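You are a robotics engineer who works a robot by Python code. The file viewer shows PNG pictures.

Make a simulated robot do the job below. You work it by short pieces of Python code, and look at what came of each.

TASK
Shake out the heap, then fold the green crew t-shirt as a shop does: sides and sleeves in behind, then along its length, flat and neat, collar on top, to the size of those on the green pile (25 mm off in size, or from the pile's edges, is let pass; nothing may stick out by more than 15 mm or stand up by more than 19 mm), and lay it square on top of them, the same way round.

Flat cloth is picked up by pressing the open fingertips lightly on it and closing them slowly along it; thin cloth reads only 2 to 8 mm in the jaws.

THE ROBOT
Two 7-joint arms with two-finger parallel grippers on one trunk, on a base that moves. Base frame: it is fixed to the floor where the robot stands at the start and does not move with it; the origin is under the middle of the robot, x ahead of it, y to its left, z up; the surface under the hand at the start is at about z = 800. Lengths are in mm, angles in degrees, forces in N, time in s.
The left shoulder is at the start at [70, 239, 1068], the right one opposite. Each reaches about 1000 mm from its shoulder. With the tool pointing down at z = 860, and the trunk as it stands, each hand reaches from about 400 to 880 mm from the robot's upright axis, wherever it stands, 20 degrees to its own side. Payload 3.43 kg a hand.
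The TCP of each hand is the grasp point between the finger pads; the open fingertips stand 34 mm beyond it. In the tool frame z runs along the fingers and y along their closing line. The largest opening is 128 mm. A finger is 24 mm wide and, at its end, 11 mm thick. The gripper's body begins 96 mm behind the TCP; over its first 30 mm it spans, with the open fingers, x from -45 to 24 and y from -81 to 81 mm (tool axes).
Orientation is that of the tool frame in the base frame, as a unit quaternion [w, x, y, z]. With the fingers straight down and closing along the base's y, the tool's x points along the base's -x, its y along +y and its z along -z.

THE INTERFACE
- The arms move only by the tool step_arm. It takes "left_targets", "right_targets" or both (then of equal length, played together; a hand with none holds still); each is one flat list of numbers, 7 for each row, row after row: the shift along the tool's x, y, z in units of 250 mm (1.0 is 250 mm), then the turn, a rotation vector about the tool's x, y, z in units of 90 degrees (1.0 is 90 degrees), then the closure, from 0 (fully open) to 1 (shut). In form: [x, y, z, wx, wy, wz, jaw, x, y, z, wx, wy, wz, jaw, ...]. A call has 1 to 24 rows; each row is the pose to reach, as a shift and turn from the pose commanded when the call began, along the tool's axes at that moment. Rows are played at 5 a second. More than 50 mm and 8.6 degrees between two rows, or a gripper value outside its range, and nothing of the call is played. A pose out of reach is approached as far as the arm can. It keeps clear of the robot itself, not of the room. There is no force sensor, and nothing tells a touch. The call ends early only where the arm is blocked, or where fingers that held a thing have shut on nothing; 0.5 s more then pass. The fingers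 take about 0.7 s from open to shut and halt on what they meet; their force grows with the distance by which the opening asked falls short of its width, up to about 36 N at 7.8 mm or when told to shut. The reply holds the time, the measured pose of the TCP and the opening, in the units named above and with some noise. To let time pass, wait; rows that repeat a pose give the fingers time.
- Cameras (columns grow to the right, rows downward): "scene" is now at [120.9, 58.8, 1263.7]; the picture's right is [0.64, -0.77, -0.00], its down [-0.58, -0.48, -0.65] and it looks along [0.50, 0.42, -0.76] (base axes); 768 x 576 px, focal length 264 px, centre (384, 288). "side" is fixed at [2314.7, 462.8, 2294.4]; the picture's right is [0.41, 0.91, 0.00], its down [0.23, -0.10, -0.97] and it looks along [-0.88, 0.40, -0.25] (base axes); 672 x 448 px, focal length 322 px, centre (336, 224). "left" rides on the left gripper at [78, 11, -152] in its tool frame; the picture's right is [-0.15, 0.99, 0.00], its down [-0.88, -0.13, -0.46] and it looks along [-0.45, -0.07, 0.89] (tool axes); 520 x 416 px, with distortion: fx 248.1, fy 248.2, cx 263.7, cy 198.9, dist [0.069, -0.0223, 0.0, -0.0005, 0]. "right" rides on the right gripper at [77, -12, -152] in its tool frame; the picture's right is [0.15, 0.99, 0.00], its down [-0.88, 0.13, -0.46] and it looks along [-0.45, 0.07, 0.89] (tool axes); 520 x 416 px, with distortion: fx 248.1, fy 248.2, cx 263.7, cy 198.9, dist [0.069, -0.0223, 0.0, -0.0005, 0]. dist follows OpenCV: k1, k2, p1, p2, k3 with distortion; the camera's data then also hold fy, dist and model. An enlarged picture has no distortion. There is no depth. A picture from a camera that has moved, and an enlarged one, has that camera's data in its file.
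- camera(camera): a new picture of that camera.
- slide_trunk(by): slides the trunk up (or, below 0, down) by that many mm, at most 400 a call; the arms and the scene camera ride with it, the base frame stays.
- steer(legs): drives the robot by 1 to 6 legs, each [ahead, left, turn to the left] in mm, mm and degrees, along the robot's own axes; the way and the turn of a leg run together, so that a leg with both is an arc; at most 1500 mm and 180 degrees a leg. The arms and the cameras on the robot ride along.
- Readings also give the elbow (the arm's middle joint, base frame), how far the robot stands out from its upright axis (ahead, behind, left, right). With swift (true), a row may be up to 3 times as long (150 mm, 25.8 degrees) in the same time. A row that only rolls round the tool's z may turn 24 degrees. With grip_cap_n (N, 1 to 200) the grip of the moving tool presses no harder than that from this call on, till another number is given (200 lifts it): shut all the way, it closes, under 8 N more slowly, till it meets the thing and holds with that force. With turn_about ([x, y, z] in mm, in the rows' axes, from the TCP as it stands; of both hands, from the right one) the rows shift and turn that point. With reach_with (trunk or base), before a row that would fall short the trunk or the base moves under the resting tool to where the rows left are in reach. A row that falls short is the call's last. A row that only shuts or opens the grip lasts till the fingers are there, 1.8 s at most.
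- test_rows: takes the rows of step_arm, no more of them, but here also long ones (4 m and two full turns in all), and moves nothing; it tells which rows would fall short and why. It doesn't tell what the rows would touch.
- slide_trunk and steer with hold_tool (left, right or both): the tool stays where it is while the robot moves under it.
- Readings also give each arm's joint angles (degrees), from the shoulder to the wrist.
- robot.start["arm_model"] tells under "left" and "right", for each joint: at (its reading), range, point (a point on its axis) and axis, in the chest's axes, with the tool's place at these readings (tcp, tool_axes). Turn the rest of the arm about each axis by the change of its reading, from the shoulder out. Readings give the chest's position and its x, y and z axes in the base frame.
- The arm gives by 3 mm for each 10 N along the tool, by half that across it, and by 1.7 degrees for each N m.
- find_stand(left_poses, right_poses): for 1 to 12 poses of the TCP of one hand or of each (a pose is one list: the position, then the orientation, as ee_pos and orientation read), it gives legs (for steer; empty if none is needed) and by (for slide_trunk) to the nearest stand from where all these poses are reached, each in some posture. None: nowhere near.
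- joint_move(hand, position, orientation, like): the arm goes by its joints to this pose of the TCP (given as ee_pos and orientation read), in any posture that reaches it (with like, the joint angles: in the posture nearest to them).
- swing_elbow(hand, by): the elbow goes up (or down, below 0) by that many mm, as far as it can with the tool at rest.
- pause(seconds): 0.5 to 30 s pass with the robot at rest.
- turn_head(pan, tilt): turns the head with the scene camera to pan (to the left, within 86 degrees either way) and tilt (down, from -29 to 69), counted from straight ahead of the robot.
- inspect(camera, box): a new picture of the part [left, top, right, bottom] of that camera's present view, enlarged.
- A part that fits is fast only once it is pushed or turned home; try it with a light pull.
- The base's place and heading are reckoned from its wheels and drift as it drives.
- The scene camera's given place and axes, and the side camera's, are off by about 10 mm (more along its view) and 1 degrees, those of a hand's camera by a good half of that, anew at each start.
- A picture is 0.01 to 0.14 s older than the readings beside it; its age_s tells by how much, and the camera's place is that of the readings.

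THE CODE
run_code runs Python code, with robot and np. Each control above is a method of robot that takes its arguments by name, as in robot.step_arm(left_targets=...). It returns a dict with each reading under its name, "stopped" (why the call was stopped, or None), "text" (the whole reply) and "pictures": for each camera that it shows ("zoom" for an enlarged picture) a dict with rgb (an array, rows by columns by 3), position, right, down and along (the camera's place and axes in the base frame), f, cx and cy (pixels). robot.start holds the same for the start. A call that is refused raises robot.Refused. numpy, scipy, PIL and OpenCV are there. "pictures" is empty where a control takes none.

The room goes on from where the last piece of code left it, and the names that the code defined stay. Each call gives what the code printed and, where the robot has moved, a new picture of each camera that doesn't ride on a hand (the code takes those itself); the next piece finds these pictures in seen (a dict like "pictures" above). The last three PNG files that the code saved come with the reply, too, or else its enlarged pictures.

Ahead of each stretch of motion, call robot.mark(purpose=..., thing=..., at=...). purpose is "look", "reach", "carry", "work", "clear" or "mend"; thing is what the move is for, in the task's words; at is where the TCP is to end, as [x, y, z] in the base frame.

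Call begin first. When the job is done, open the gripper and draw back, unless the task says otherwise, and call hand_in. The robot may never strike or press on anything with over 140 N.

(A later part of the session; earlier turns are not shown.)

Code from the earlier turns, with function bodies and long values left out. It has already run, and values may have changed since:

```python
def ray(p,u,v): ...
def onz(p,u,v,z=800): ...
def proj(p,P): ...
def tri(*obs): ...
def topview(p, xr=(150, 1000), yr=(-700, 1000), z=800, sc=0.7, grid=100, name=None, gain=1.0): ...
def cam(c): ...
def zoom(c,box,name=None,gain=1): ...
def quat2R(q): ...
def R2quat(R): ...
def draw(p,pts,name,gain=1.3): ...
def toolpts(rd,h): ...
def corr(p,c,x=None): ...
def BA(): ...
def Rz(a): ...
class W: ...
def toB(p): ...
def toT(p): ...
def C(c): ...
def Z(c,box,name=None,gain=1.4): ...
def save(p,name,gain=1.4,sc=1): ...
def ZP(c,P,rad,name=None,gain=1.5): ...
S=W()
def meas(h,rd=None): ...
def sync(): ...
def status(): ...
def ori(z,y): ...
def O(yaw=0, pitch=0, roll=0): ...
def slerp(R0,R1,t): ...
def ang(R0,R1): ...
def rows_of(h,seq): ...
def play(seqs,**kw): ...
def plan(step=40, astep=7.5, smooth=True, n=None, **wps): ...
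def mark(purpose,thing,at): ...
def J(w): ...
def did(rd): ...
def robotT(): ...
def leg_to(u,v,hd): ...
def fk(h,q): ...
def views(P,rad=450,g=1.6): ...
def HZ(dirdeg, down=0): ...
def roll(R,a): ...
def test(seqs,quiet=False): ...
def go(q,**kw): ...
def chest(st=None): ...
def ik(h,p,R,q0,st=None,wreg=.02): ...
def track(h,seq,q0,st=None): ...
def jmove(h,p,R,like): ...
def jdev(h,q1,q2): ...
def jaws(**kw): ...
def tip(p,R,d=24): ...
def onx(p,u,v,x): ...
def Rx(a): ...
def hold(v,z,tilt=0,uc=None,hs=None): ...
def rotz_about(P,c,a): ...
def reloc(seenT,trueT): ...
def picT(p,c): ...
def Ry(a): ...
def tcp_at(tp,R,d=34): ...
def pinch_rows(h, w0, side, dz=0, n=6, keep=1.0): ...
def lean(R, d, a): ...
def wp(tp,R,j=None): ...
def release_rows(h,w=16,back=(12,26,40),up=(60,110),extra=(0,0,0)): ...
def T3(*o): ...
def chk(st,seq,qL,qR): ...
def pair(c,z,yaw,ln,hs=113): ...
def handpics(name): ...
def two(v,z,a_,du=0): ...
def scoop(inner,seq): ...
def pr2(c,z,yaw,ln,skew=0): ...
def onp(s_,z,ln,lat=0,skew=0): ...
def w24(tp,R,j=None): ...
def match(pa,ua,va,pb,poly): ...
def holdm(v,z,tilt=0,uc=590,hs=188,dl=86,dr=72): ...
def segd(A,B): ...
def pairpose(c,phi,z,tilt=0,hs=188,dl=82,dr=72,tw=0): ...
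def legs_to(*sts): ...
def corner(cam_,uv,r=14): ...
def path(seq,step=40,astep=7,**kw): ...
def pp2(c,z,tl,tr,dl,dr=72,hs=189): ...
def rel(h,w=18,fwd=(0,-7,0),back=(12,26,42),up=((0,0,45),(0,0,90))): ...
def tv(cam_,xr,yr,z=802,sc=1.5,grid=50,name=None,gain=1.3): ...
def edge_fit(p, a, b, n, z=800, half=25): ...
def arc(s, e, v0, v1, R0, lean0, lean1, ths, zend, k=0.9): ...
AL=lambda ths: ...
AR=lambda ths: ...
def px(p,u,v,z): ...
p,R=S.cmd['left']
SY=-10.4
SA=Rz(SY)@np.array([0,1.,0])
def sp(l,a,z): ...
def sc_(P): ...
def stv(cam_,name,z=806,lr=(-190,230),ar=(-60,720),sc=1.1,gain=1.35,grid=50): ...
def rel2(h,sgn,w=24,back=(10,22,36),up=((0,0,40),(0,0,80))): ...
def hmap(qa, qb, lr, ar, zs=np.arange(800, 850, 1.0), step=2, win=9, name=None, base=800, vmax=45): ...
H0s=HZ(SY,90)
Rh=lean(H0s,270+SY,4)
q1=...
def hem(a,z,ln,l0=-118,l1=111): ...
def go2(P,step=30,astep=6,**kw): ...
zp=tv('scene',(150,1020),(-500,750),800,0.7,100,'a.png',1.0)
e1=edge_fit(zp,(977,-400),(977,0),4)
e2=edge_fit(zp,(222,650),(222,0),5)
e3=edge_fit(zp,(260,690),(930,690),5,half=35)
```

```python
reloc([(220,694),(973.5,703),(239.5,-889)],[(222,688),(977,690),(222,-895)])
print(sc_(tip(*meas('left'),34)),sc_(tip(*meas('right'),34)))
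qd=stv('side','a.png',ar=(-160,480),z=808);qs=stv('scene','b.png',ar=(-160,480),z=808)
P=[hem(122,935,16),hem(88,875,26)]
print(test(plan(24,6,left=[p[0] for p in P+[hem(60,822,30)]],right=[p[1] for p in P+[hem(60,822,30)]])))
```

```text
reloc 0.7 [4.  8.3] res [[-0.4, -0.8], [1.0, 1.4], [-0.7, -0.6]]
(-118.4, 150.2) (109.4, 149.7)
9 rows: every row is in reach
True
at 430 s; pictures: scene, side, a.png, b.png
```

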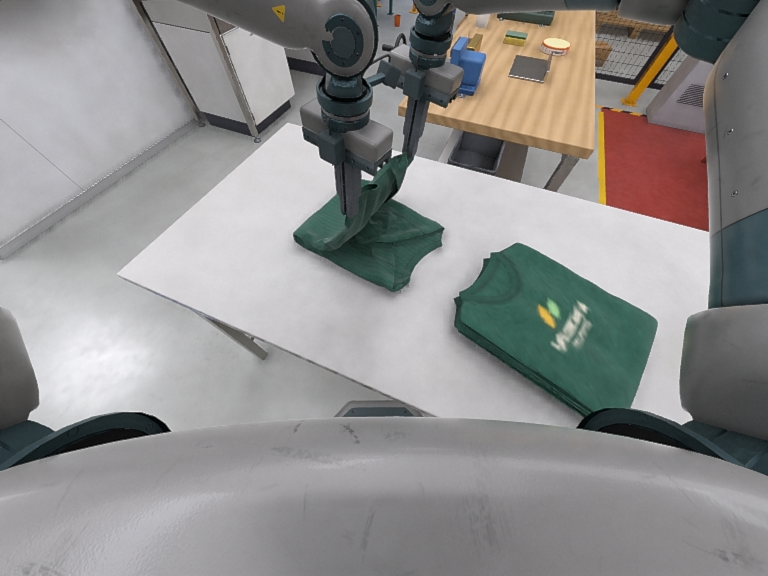

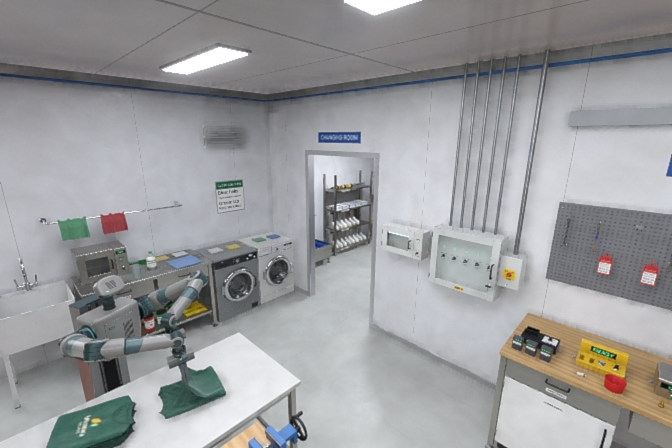

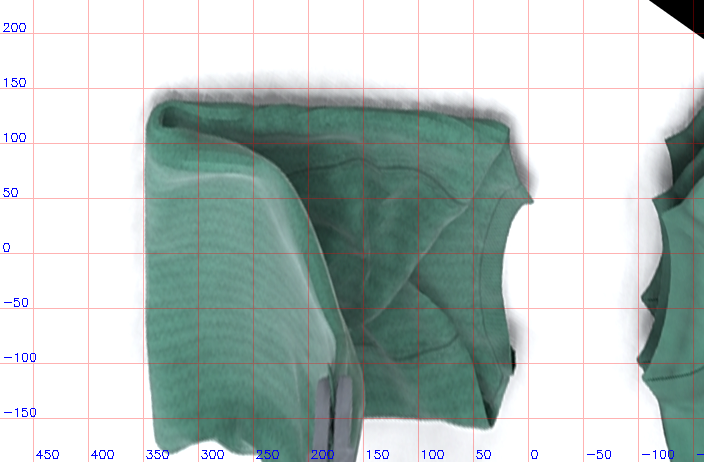

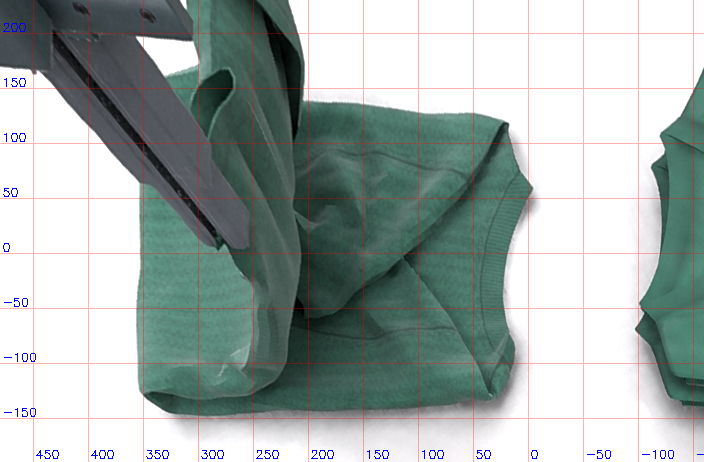

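```python
go2([hem(120,930,16,-119,108),hem(88,868,26,-119,108),hem(60,826,32,-119,108)],22);status()
qd=stv('side','a.png',ar=(-160,480),z=815);qs=stv('scene','b.png',ar=(-160,480),z=815)
ZP('side',sp(0,170,820),200,'c.png',1.5)
```

```text
left [452.8  49.3 855.7] z [0.1, 0.52, -0.85] y [-0.15, -0.83, -0.53] w 3.8 q [106, -13, -122, 110, -89, 83, 85] elb [ 407.6  192.6 1267. ]
right [676.4   8.1 855.2] z [0.09, 0.52, -0.85] y [-0.15, -0.83, -0.53] w 3.4 q [97, 44, -118, 107, -97, 35, 98] elb [ 588.3 -419.9 1193. ]
t 433.6 robot [ 21.5 -98.4] 23.1 chest z 1168.0 stopped None
at 434 s; pictures: scene, side, a.png, b.png, c.png
```

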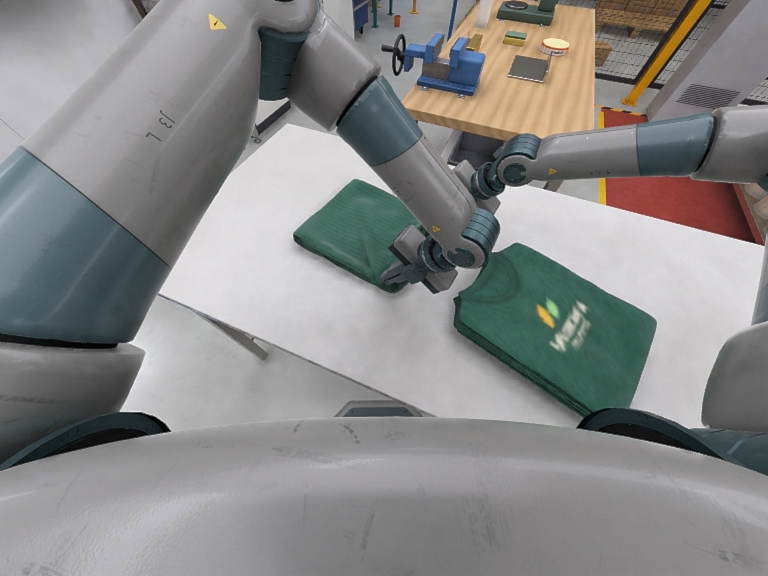

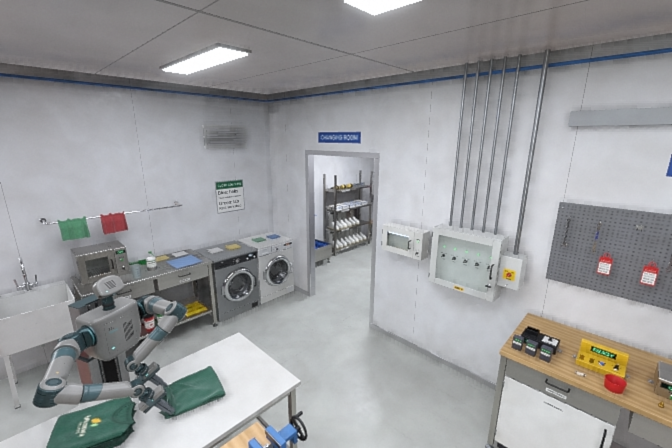

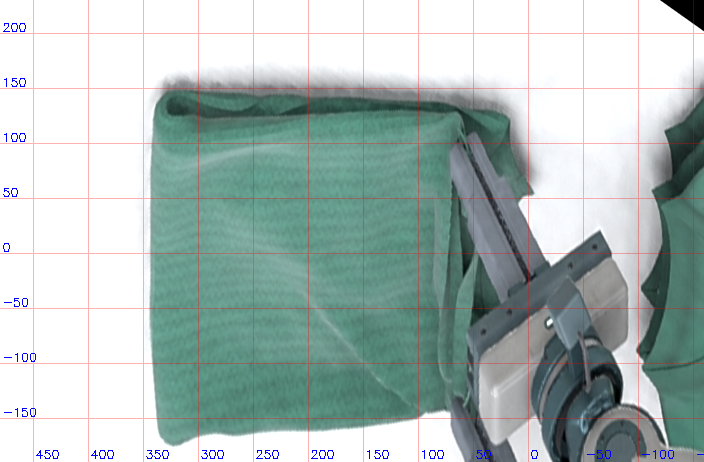

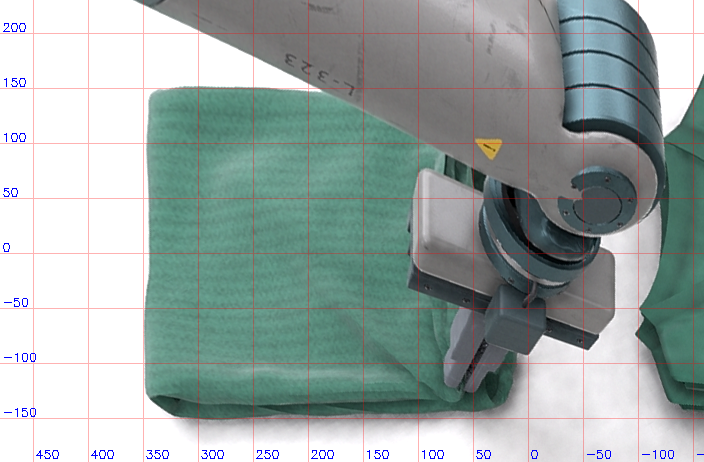

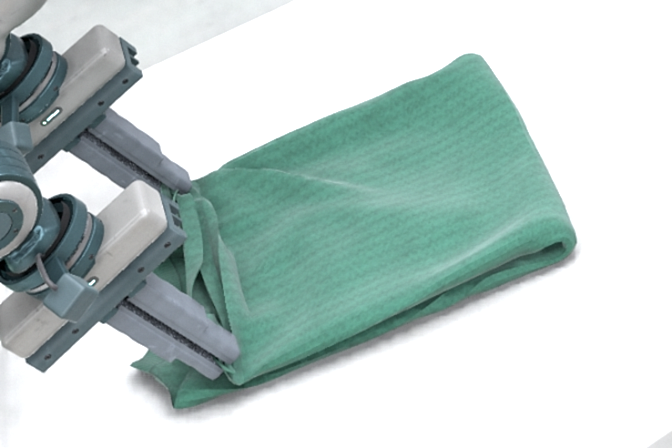

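```python
if go2([hem(56,822,40,-117,106)],10,4):
    q={'left':rel2('left',-1,w=22,up=((0,8,45),(0,25,95))),'right':rel2('right',-1,w=22,up=((0,8,45),(0,25,95)))}
    mark('clear',"green crew t-shirt",q['left'][-1][0])
    go(q)
status()
qd=stv('side','a.png',ar=(-160,480),z=815)
ZP('side',sp(0,60,820),130,'b.png',1.6)
p=C('left'); save(p,'c.png',1.3,1.3)
```

```text
Traceback (most recent call last):
  File "code166", line 4, in <module>
    go(q)
    ~~^^^
  File "code21", line 8, in go
    def go(q,**kw): return test(q,True) and play(q,**kw)
                                            ~~~~^^^^^^^^
  File "code8", line 57, in play
    rd=robot.step_arm(**args,**kw);S.rd=rd
Refused: row 7 steps farther than a row can; nothing moved
at 436 s; pictures: scene, side
```

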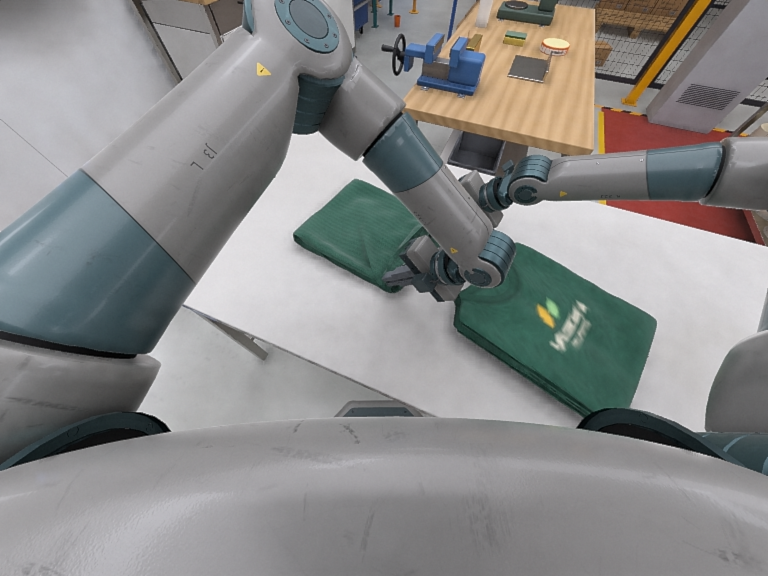

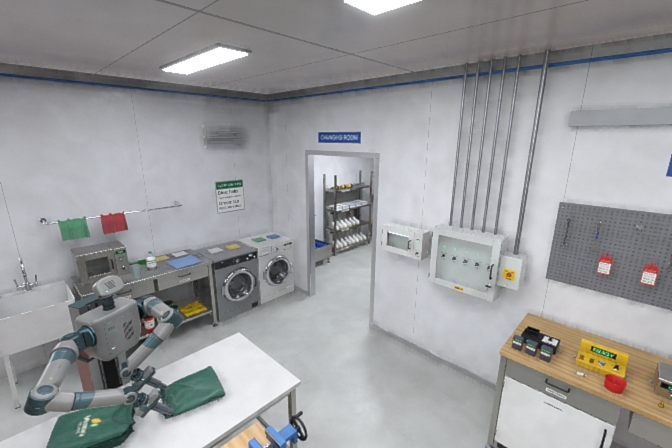

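```python
q={'left':rel2('left',-1,w=22,up=((0,8,42),(0,22,86))),'right':rel2('right',-1,w=22,up=((0,8,42),(0,22,86)))}
go(q);status()
qd=stv('side','a.png',ar=(-160,480),z=815)
ZP('side',sp(0,60,820),130,'b.png',1.6)
p=C('left'); save(p,'c.png',1.3,1.3)
```

```text
left [450.5  47.  967.7] z [0.11, 0.63, -0.77] y [-0.14, -0.75, -0.64] w 21.7 q [113, -12, -111, 110, -82, 99, 82] elb [ 391.9  192.1 1316. ]
right [670.    6.5 967.4] z [0.11, 0.64, -0.76] y [-0.14, -0.75, -0.65] w 21.7 q [106, 50, -115, 113, -89, 34, 96] elb [ 566.5 -462.8 1237. ]
t 441.8 robot [ 21.5 -98.4] 23.1 chest z 1166.9 stopped None
at 442 s; pictures: scene, side, a.png, b.png, c.png
```

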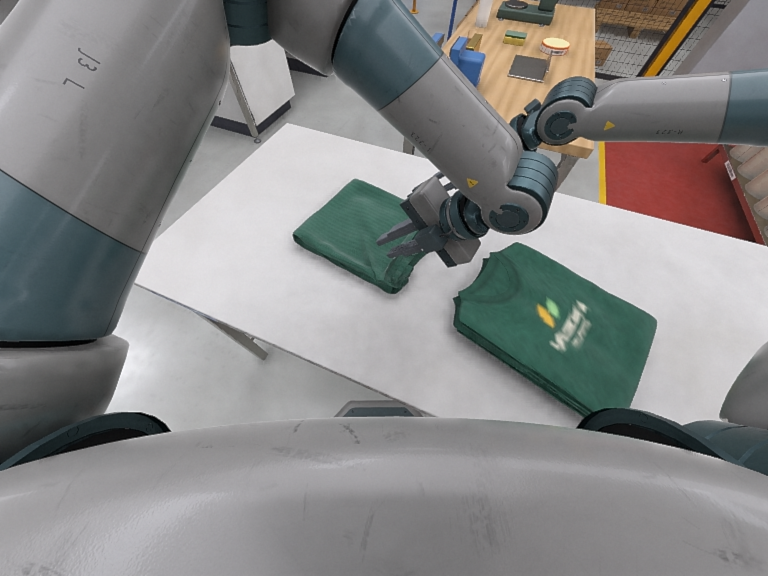

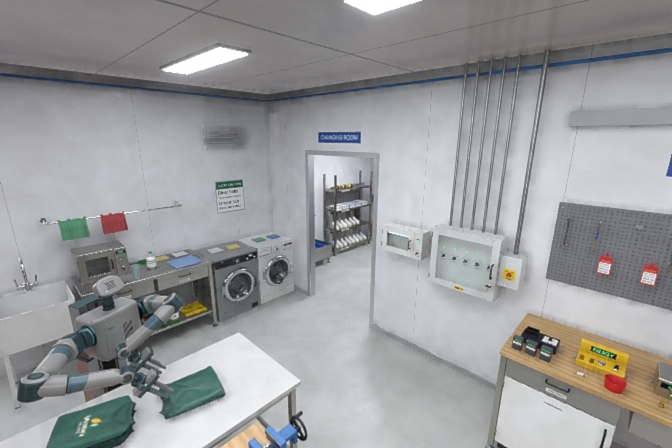

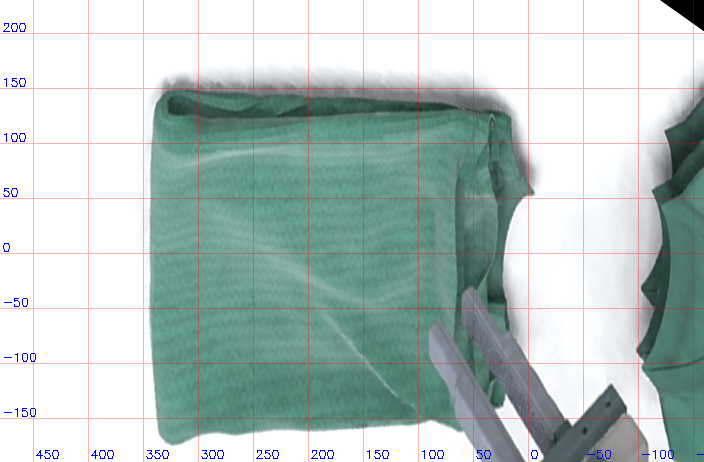

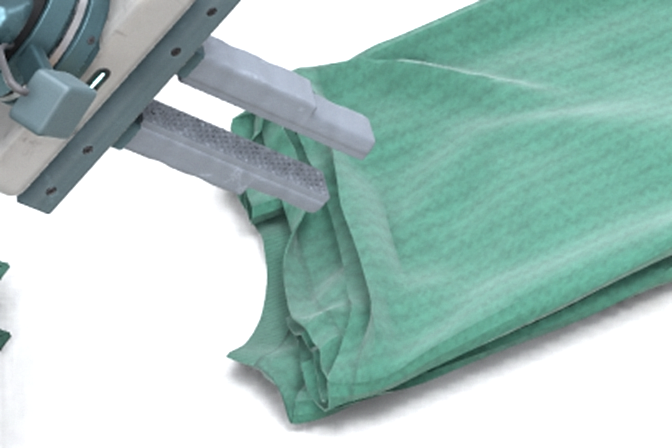

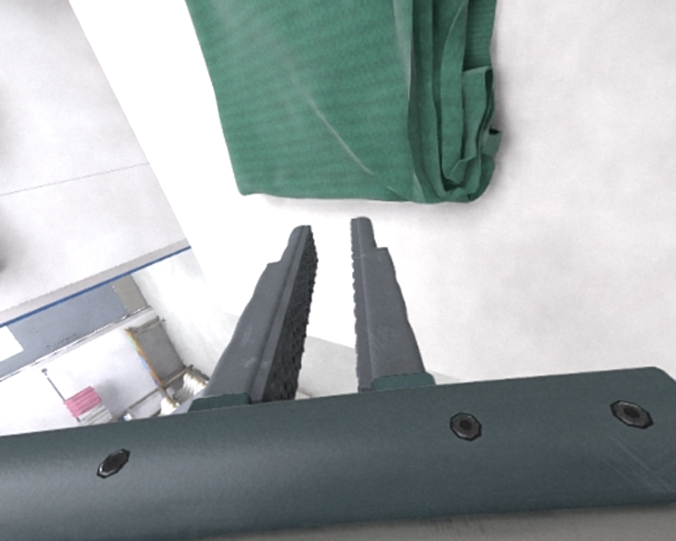

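```python
a=ZP('left',sp(0,50,825),150,'a.png',1.6)
pp=tv('scene',(270,720),(-540,-60),850,1.8,50,'b.png',1.4)
pd_=tv('side',(270,720),(-540,-60),850,1.8,50,'c.png',1.4)
```

```text
at 442 s; pictures: a.png, b.png, c.png
```

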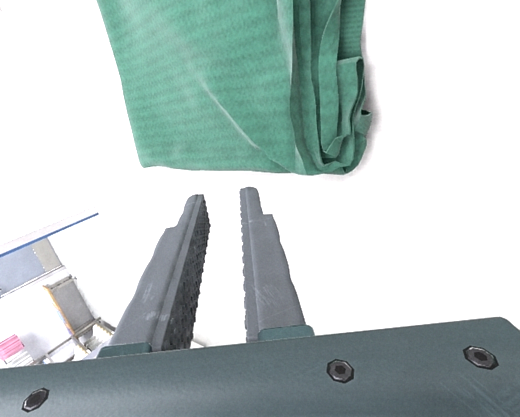

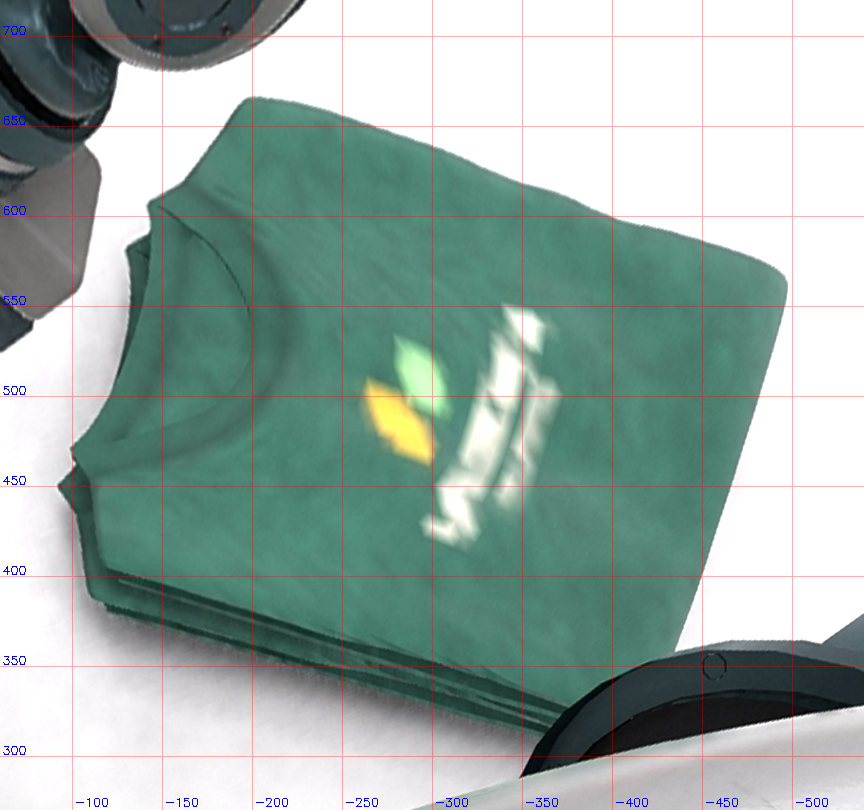

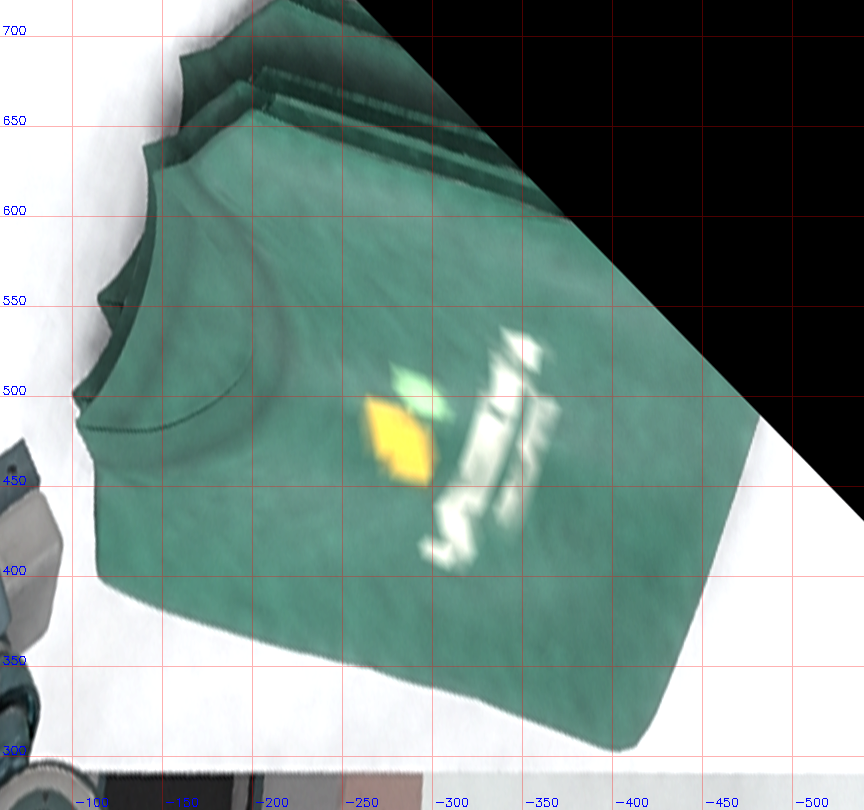

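```python
PY=-17.7;PLt=Rz(PY)@np.array([1.,0,0]);PAx=Rz(PY)@np.array([0,1.,0]);PO=np.array([440.,-454,0])
def pp_(l,a,z): return PO+l*PLt+a*PAx+np.array([0,0,z])
def pc_(P): d=np.array([P[0],P[1],0])-PO;return round(float(d@PLt),1),round(float(d@PAx),1)
H0p=HZ(PY,90);HSP=104.5
def onpile(a,z,ln,dl=0): 
    R=lean(H0p,PY-90,ln);return (pp_(dl+HSP,a,z),R),(pp_(dl-HSP,a,z),R)
def onsh(a,z,ln=0):
    R=lean(H0s,SY-90,ln);return (sp(99,a,z),R),(sp(-110,a,z),R)
seq=[onsh(45,803,4),onsh(150,1000,-10),onsh(220,1150,0),onpile(300,1200,10),onpile(25,1180,18),onpile(120,1050,28),onpile(280,885,45)]
for st in [(10,-5,-25,1167),(0,0,-30,1220),(-10,-30,-20,1220)]:
    print(st);qL=np.array([100,40,-115,90,-80,70,20.]);qR=np.array([100,0,-115,105,-90,70,60.])
    for (pl,Rl_),(pr,Rr_) in seq:
        qL,e,m=ik('left',tcp_at(pl,Rl_),Rl_,qL,st);qR,e2,m2=ik('right',tcp_at(pr,Rr_),Rr_,qR,st)
        a_,_,PL_=fk('left',qL);b_,_,PR_=fk('right',qR)
        print('  ',pl.round(),qL.round(),round(e),round(m),'|',qR.round(),round(e2),round(m2),'gap',round(segd(list(PL_)+[a_],list(PR_)+[b_])))
```

```text
(10, -5, -25, 1167)
   [667.  14. 803.] [  90.   51. -106.  103.  -92.   71.   67.] 0 41 | [ 82. -20. -98.  88. -97.  89.  94.] 0 3 gap 194
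   [ 686.  118. 1000.] [ 117.   55. -113.  104.  -80.   94.   60.] 0 21 | [107. -21. -90.  86. -74.  73.  91.] 20 2 gap 195
   [ 699.  187. 1150.] [ 137.   60. -119.   91.  -67.  102.   43.] 0 13 | [132. -21. -90.  77. -49.  73.  82.] 104 2 gap 220
   [ 631. -200. 1200.] [ 127.   22. -107.   74.  -51.   89.   57.] 0 26 | [ 139.    2. -103.   91.  -43.   92.   73.] 0 23 gap 175
   [ 547. -462. 1180.] [117. -10. -99.  40. -52.  86.  58.] 0 13 | [ 143.   30. -116.  111.  -55.   97.   60.] 0 18 gap 178
   [ 576. -371. 1050.] [106.  15. -97.  80. -64.  63.  68.] 0 38 | [ 130.   11. -116.  116.  -62.   89.   81.] 0 26 gap 197
   [ 625. -219.  885.] [ 82.  43. -93.  96. -67.  45.  47.] 0 48 | [ 102.  -20. -116.   90.  -72.  105.   95.] 0 3 gap 184
(0, 0, -30, 1220)
   [667.  14. 803.] [  84.   56. -106.  103.  -96.   67.   67.] 0 41 | [  64.  -21.  -90.   83. -116.   99.   83.] 13 2 gap 204
   [ 686.  118. 1000.] [ 111.   63. -111.  107.  -86.   94.   62.] 0 21 | [ 98. -21. -90.  89. -83.  72.  90.] 50 2 gap 216
   [ 699.  187. 1150.] [ 134.   69. -117.   97.  -73.  103.   46.] 0 12 | [127. -21. -90.  84. -55.  67.  82.] 132 2 gap 228
   [ 631. -200. 1200.] [ 122.   30. -106.   82.  -58.   86.   62.] 0 29 | [ 133.   -3. -101.   91.  -49.   89.   73.] 0 20 gap 185
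   [ 547. -462. 1180.] [113.  -0. -99.  53. -58.  80.  65.] 0 23 | [ 136.   25. -114.  111.  -61.   92.   61.] 0 23 gap 190
   [ 576. -371. 1050.] [101.  22. -98.  85. -71.  61.  71.] 0 45 | [ 123.    6. -116.  112.  -69.   88.   81.] 0 27 gap 201
   [ 625. -219.  885.] [ 76.  48. -92.  96. -70.  42.  45.] 0 48 | [  88.  -21. -111.   84.  -87.  113.   92.] 10 2 gap 189
(-10, -30, -20, 1220)
   [667.  14. 803.] [  85.   45. -106.   94.  -93.   68.   59.] 0 41 | [  75.  -18.  -99.   82. -103.   88.   92.] 0 5 gap 185
   [ 686.  118. 1000.] [ 108.   50. -110.   98.  -85.   91.   55.] 0 24 | [ 97. -21. -90.  82. -84.  77.  94.] 15 2 gap 183
   [ 699.  187. 1150.] [ 126.   56. -115.   88.  -71.   97.   38.] 0 18 | [121. -21. -90.  76. -60.  74.  87.] 103 2 gap 235
   [ 631. -200. 1200.] [ 120.   20. -105.   74.  -56.   86.   54.] 0 29 | [ 133.    3. -103.   95.  -49.   89.   81.] 0 26 gap 169
   [ 547. -462. 1180.] [112. -11. -97.  43. -57.  83.  57.] 0 12 | [ 138.   33. -115.  118.  -59.   94.   70.] 0 21 gap 176
   [ 576. -371. 1050.] [100.  12. -96.  77. -67.  63.  63.] 0 35 | [ 123.   12. -117.  117.  -67.   89.   89.] 0 26 gap 192
   [ 625. -219.  885.] [ 76.  37. -89.  87. -66.  48.  37.] 0 57 | [  95.  -19. -119.   84.  -76.  105.   97.] 0 4 gap 168
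at 442 s; pictures: none, as the robot has not moved
```

```python
mark('reach',"green crew t-shirt's shoulders",sp(99,40,836))
x,y,hd=robotT()
for h in('left','right'):
    P=tip(*meas(h),34);d=Rz(-hd)@(P-[x,y,0]);print(h,(Rz(-25)@d+[5,25,0]).round())
did(robot.steer(legs=legs_to((5,25,-25))));status()
qs=stv('scene','a.png',ar=(-160,480),z=815)
Ra=lean(H0s,SY-90,4)
q1=plan(40,7.5,left=[wp((560,-60,935),lean(HZ(-25,90),50,22),J(46)),wp(sp(99,40,885),H0s,J(56))],right=[wp((480,-170,935),lean(HZ(-30,90),50,22),J(46)),wp(sp(-110,40,885),H0s,J(56))])
print(test(q1))
print([round(np.linalg.norm(a[0]-b[0])) for a,b in zip(q1['left'],q1['right'])])
```

```text
left [ 418. -186.  942.]
right [ 535. -376.  941.]
left [ 396.5 -203.4  967.5] z [0.55, 0.33, -0.77] y [-0.66, -0.39, -0.64] w 21.7 q [113, -12, -111, 110, -82, 99, 82] elb [ 467.1  -64.4 1316. ]
right [ 509.9 -395.4  967.2] z [0.55, 0.33, -0.76] y [-0.66, -0.39, -0.65] w 21.7 q [106, 50, -115, 113, -89, 34, 96] elb [  87.5 -625.3 1237. ]
t 444.5 robot [ 5.4 26.1] -26.2 chest z 1166.9 stopped None
12 rows: every row is in reach
True
[195, 170, 150, 137, 132, 132, 132, 137, 149, 165, 186, 209]
at 445 s; pictures: scene, side, a.png
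```

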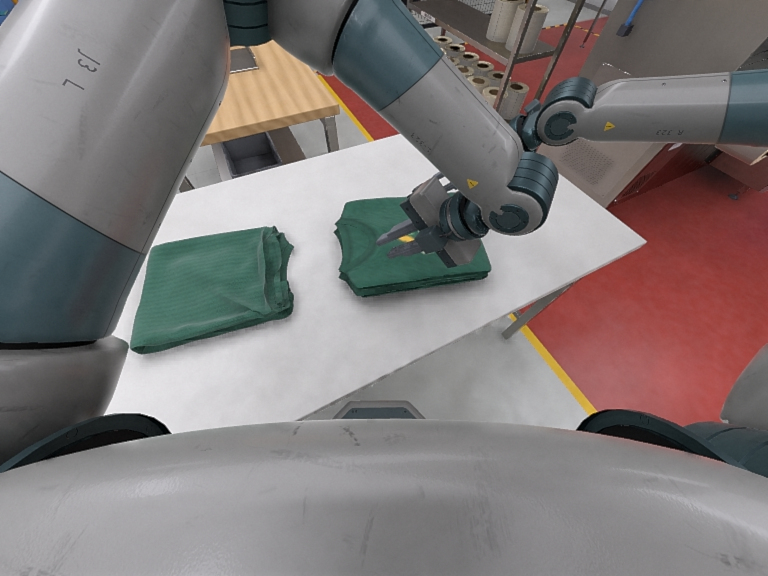

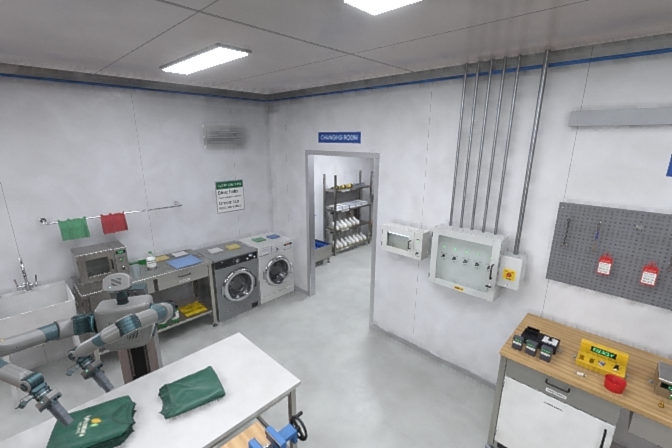

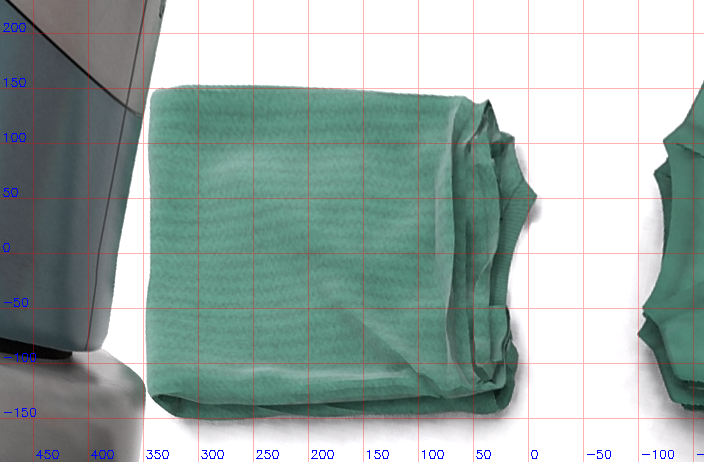

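```python
q1=plan(42,7.5,left=[wp((570,-80,940),lean(HZ(-30,90),50,24),J(40)),wp((668,0,925),lean(HZ(-16,90),60,6),J(56)),wp(sp(99,40,895),H0s,J(56))],
  right=[wp((470,-290,940),lean(HZ(-35,90),50,24),J(40)),wp((440,-100,930),lean(HZ(-20,90),60,8),J(56)),wp(sp(-110,40,895),H0s,J(56))])
print([round(np.linalg.norm(a[0]-b[0])) for a,b in zip(q1['left'],q1['right'])])
if go(q1):
    status()
    l=ZP('left',sp(90,45,820),75,'a.png',1.6);r=ZP('right',sp(-90,45,820),75,'b.png',1.6)
    d=ZP('side',sp(0,50,820),110,'c.png',1.6)
```

```text
[208, 201, 203, 214, 225, 226, 225, 228, 237, 241, 233, 220, 211, 209]
left [666.7   9.7 928.2] z [-0.01, 0.0, -1.0] y [-0.18, -0.98, -0.0] w 55.9 q [105, 46, -112, 104, -82, 77, 71] elb [ 578.7  328.8 1240. ]
right [461.4  47.4 928.8] z [0.0, -0.0, -1.0] y [-0.18, -0.98, 0.0] w 55.5 q [110, -16, -108, 97, -72, 66, 91] elb [ 371.2 -252.5 1298. ]
t 448.8 robot [ 5.5 26. ] -26.2 chest z 1166.3 stopped None
at 449 s; pictures: scene, side, a.png, b.png, c.png
```

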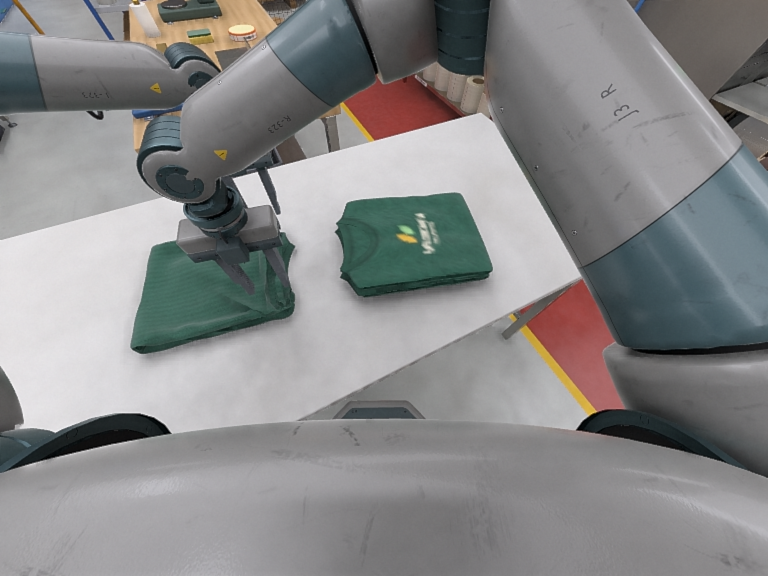

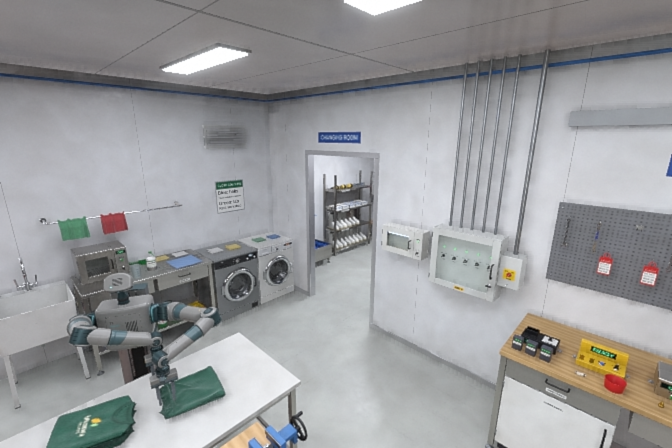

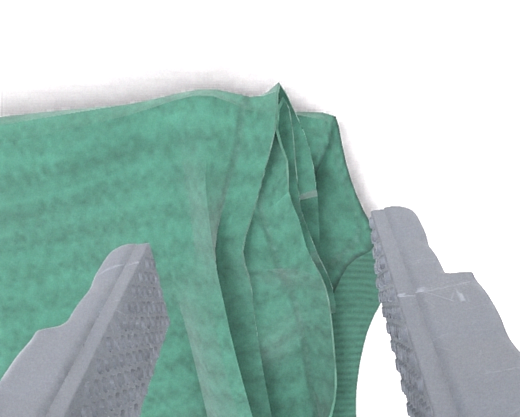

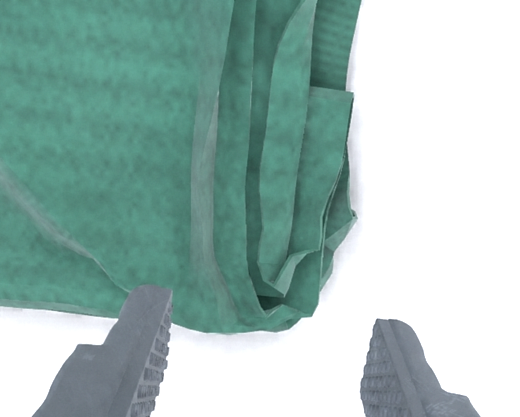

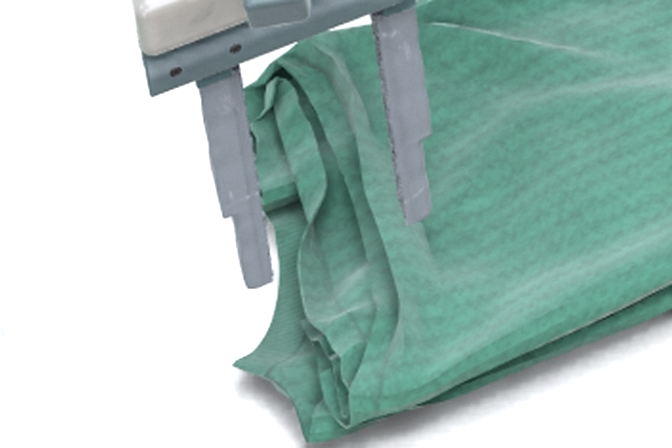

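```python
ql=stv('left','a.png',z=808,lr=(20,170),ar=(-30,130),sc=4.5,grid=20,gain=1.5)
qr=stv('right','b.png',z=808,lr=(-170,-20),ar=(-30,130),sc=4.5,grid=20,gain=1.5)
def st_(X): return sc_(X)+(round(float(X[2]),1),)
for nm,o in [('far hem corner',((l,278,83),(d,348,427))),('far shoulder corner',((l,335,116),(d,305,443))),('far collar tip',None),('near flap corner',((r,353,93),(d,262,208)))]:
    if o: X,e=tri(*o);print(nm,st_(X),e)
m=match(l,217,250,d,[(385,370),(399,320),(385,250)]);print('ridge',m,sc_(m[1]))
m=match(l,246,250,d,[(370,350),(368,300),(355,240)]);print('top hem',m,sc_(m[1]))
m=match(l,303,240,d,[(335,370),(305,320),(300,260)]);print('2nd hem',m,sc_(m[1]))
m=match(r,215,200,d,[(365,190),(355,130),(325,85),(290,60)]);print('ridge',m,sc_(m[1]))
m=match(r,248,250,d,[(345,200),(325,120),(300,85),(283,65)]);print('top hem',m,sc_(m[1]))
m=match(r,260,250,d,[(325,190),(315,130),(290,85),(280,78)]);print('2nd hem',m,sc_(m[1]))
```

```text
far hem corner (132.3, 32.3, 821.2) [0.2, 0.2]
far shoulder corner (116.0, 14.8, 808.4) [0.3, 0.3]
near flap corner (-48.2, 19.5, 812.8) [0.9, 0.9]
ridge (0.0, array([650.,  36., 823.]), (398, 316)) (77.9, 63.1)
top hem (0.0, array([652.,  23., 837.]), (368, 310)) (82.2, 50.7)
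2nd hem (0.0, array([639.,   7., 810.]), (329, 360)) (72.3, 32.6)
ridge (0.2, array([487.,  64., 828.]), (334, 98)) (-87.5, 61.2)
top hem (0.2, array([470.,  53., 834.]), (299, 84)) (-102.2, 47.3)
2nd hem (0.0, array([471.,  49., 837.]), (290, 85)) (-100.5, 43.6)
at 449 s; pictures: a.png, b.png
```

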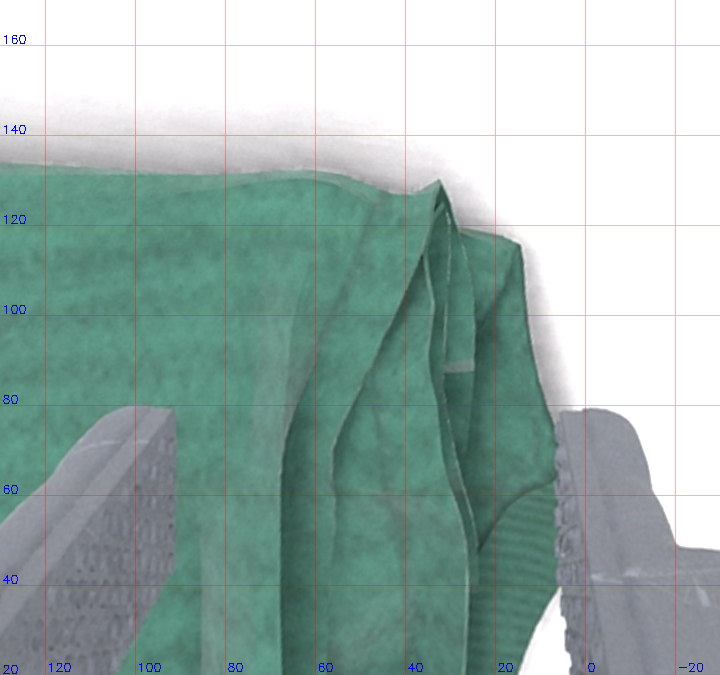

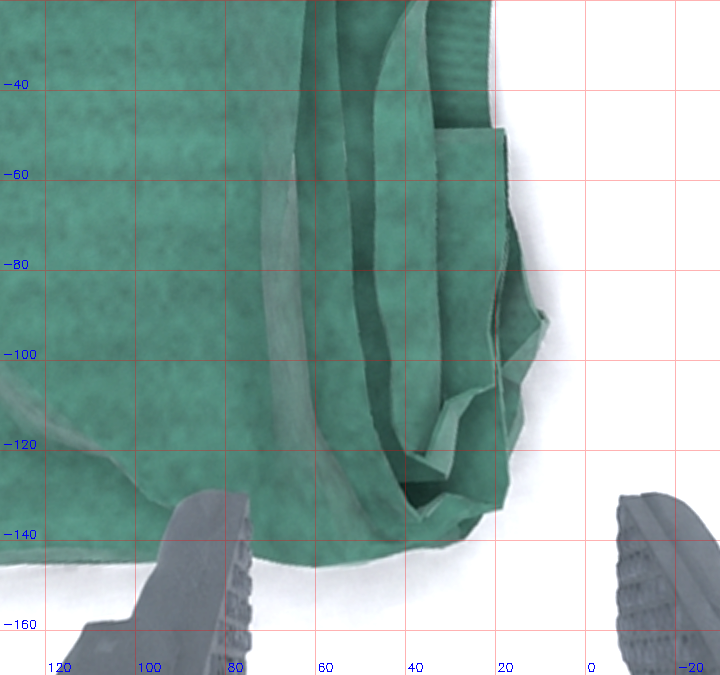

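```python
def scp(l,w,t,ai=58,zi=809.5,dz=0):
    R=lean(H0s,SY+90,t);c=sp(l,ai,zi+dz)+R[:,1]*max(w,7)/2
    return wp(c,R,J(w) if w>0 else 1.0)
LL,LR=99,-111
q1=plan(20,5,left=[scp(LL,53,10,dz=35),scp(LL,53,10)],right=[scp(LR,53,10,dz=35),scp(LR,53,10)])
if go(q1):
    for h in('left','right'):
        p,R=meas(h);w=S.rd[h+'_gripper_width'];t=tip(p,R,34)
        print(h,'dev',(p-S.cmd[h][0]).round(1),'outer pad edge',st_(t+R[:,1]*w/2),'inner',st_(t-R[:,1]*w/2))
    handpics('a.png')
    ZP('side',sp(100,35,815),55,'b.png',1.5);ZP('scene',sp(-110,35,815),55,'c.png',1.5)
```

```text
left dev [-0.4  0.4  1.3] outer pad edge (98.5, 6.1, 801.7) inner (98.5, 58.1, 810.7)
right dev [0.4 0.7 1.4] outer pad edge (-110.8, 6.8, 801.8) inner (-110.7, 58.4, 810.8)
at 450 s; pictures: scene, side, a.png, b.png, c.png
```

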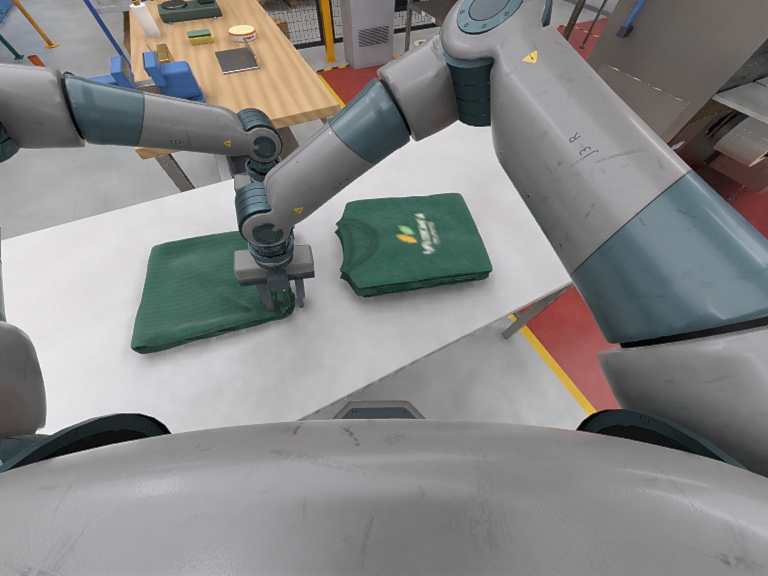

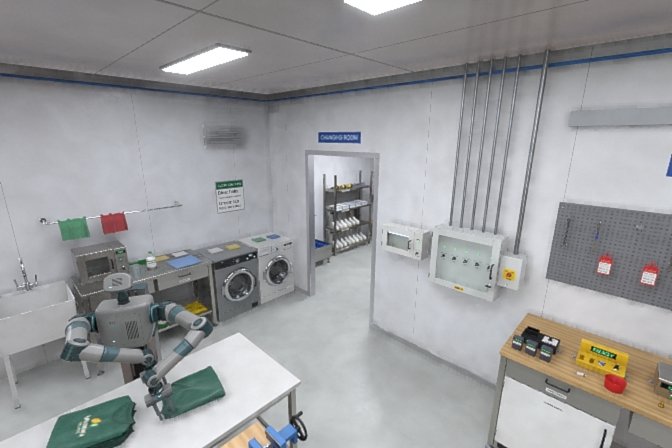

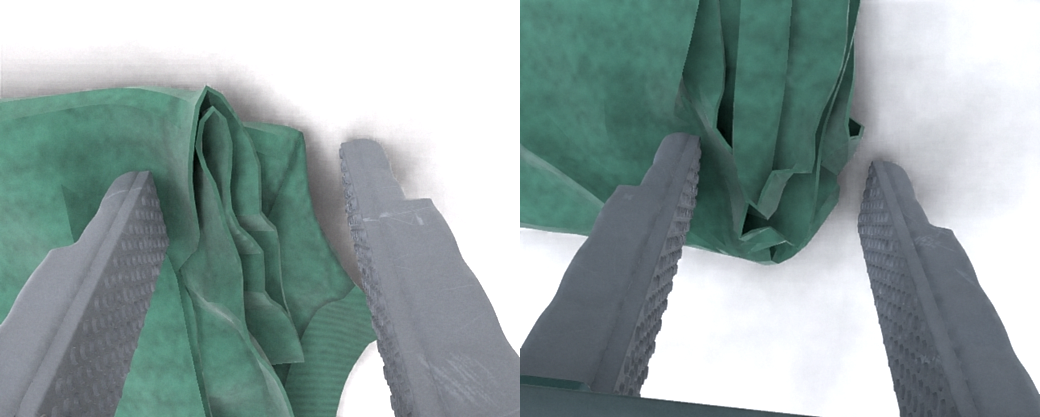

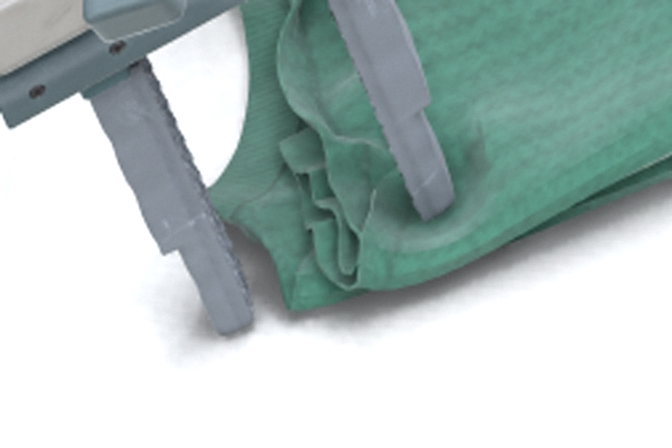

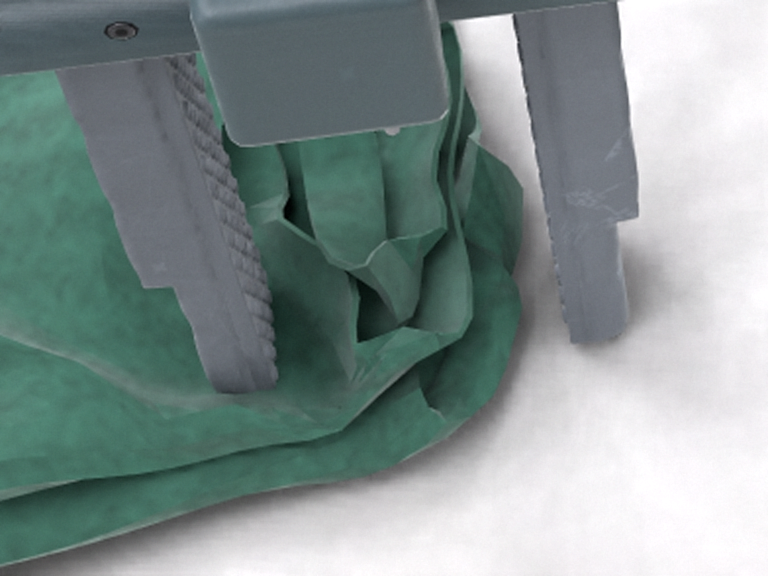

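```python
st1=[(47,11.2),(41,12.6),(36,14),(31,15)]
go({'left':[scp(LL,w,t,zi=809) for w,t in st1],'right':[scp(LR,w,t,zi=809) for w,t in st1]})
def padinfo():
    for h in('left','right'):
        p,R=meas(h);w=S.rd[h+'_gripper_width'];t=tip(p,R,34)
        print(h,'w',w,'dev',(p-S.cmd[h][0]).round(1),'outer pad edge',st_(t+R[:,1]*w/2),'inner',st_(t-R[:,1]*w/2))
padinfo();handpics('a.png')
ZP('side',sp(100,35,815),55,'b.png',1.5);ZP('scene',sp(-110,35,815),55,'c.png',1.5)
```

```text
left w 30.8 dev [-1.1 -1.   1.5] outer pad edge (98.1, 26.5, 802.5) inner (98.1, 56.4, 810.2)
right w 30.8 dev [ 0.2 -1.5  1.6] outer pad edge (-110.5, 26.3, 802.6) inner (-110.5, 56.1, 810.3)
at 452 s; pictures: scene, side, a.png, b.png, c.png
```

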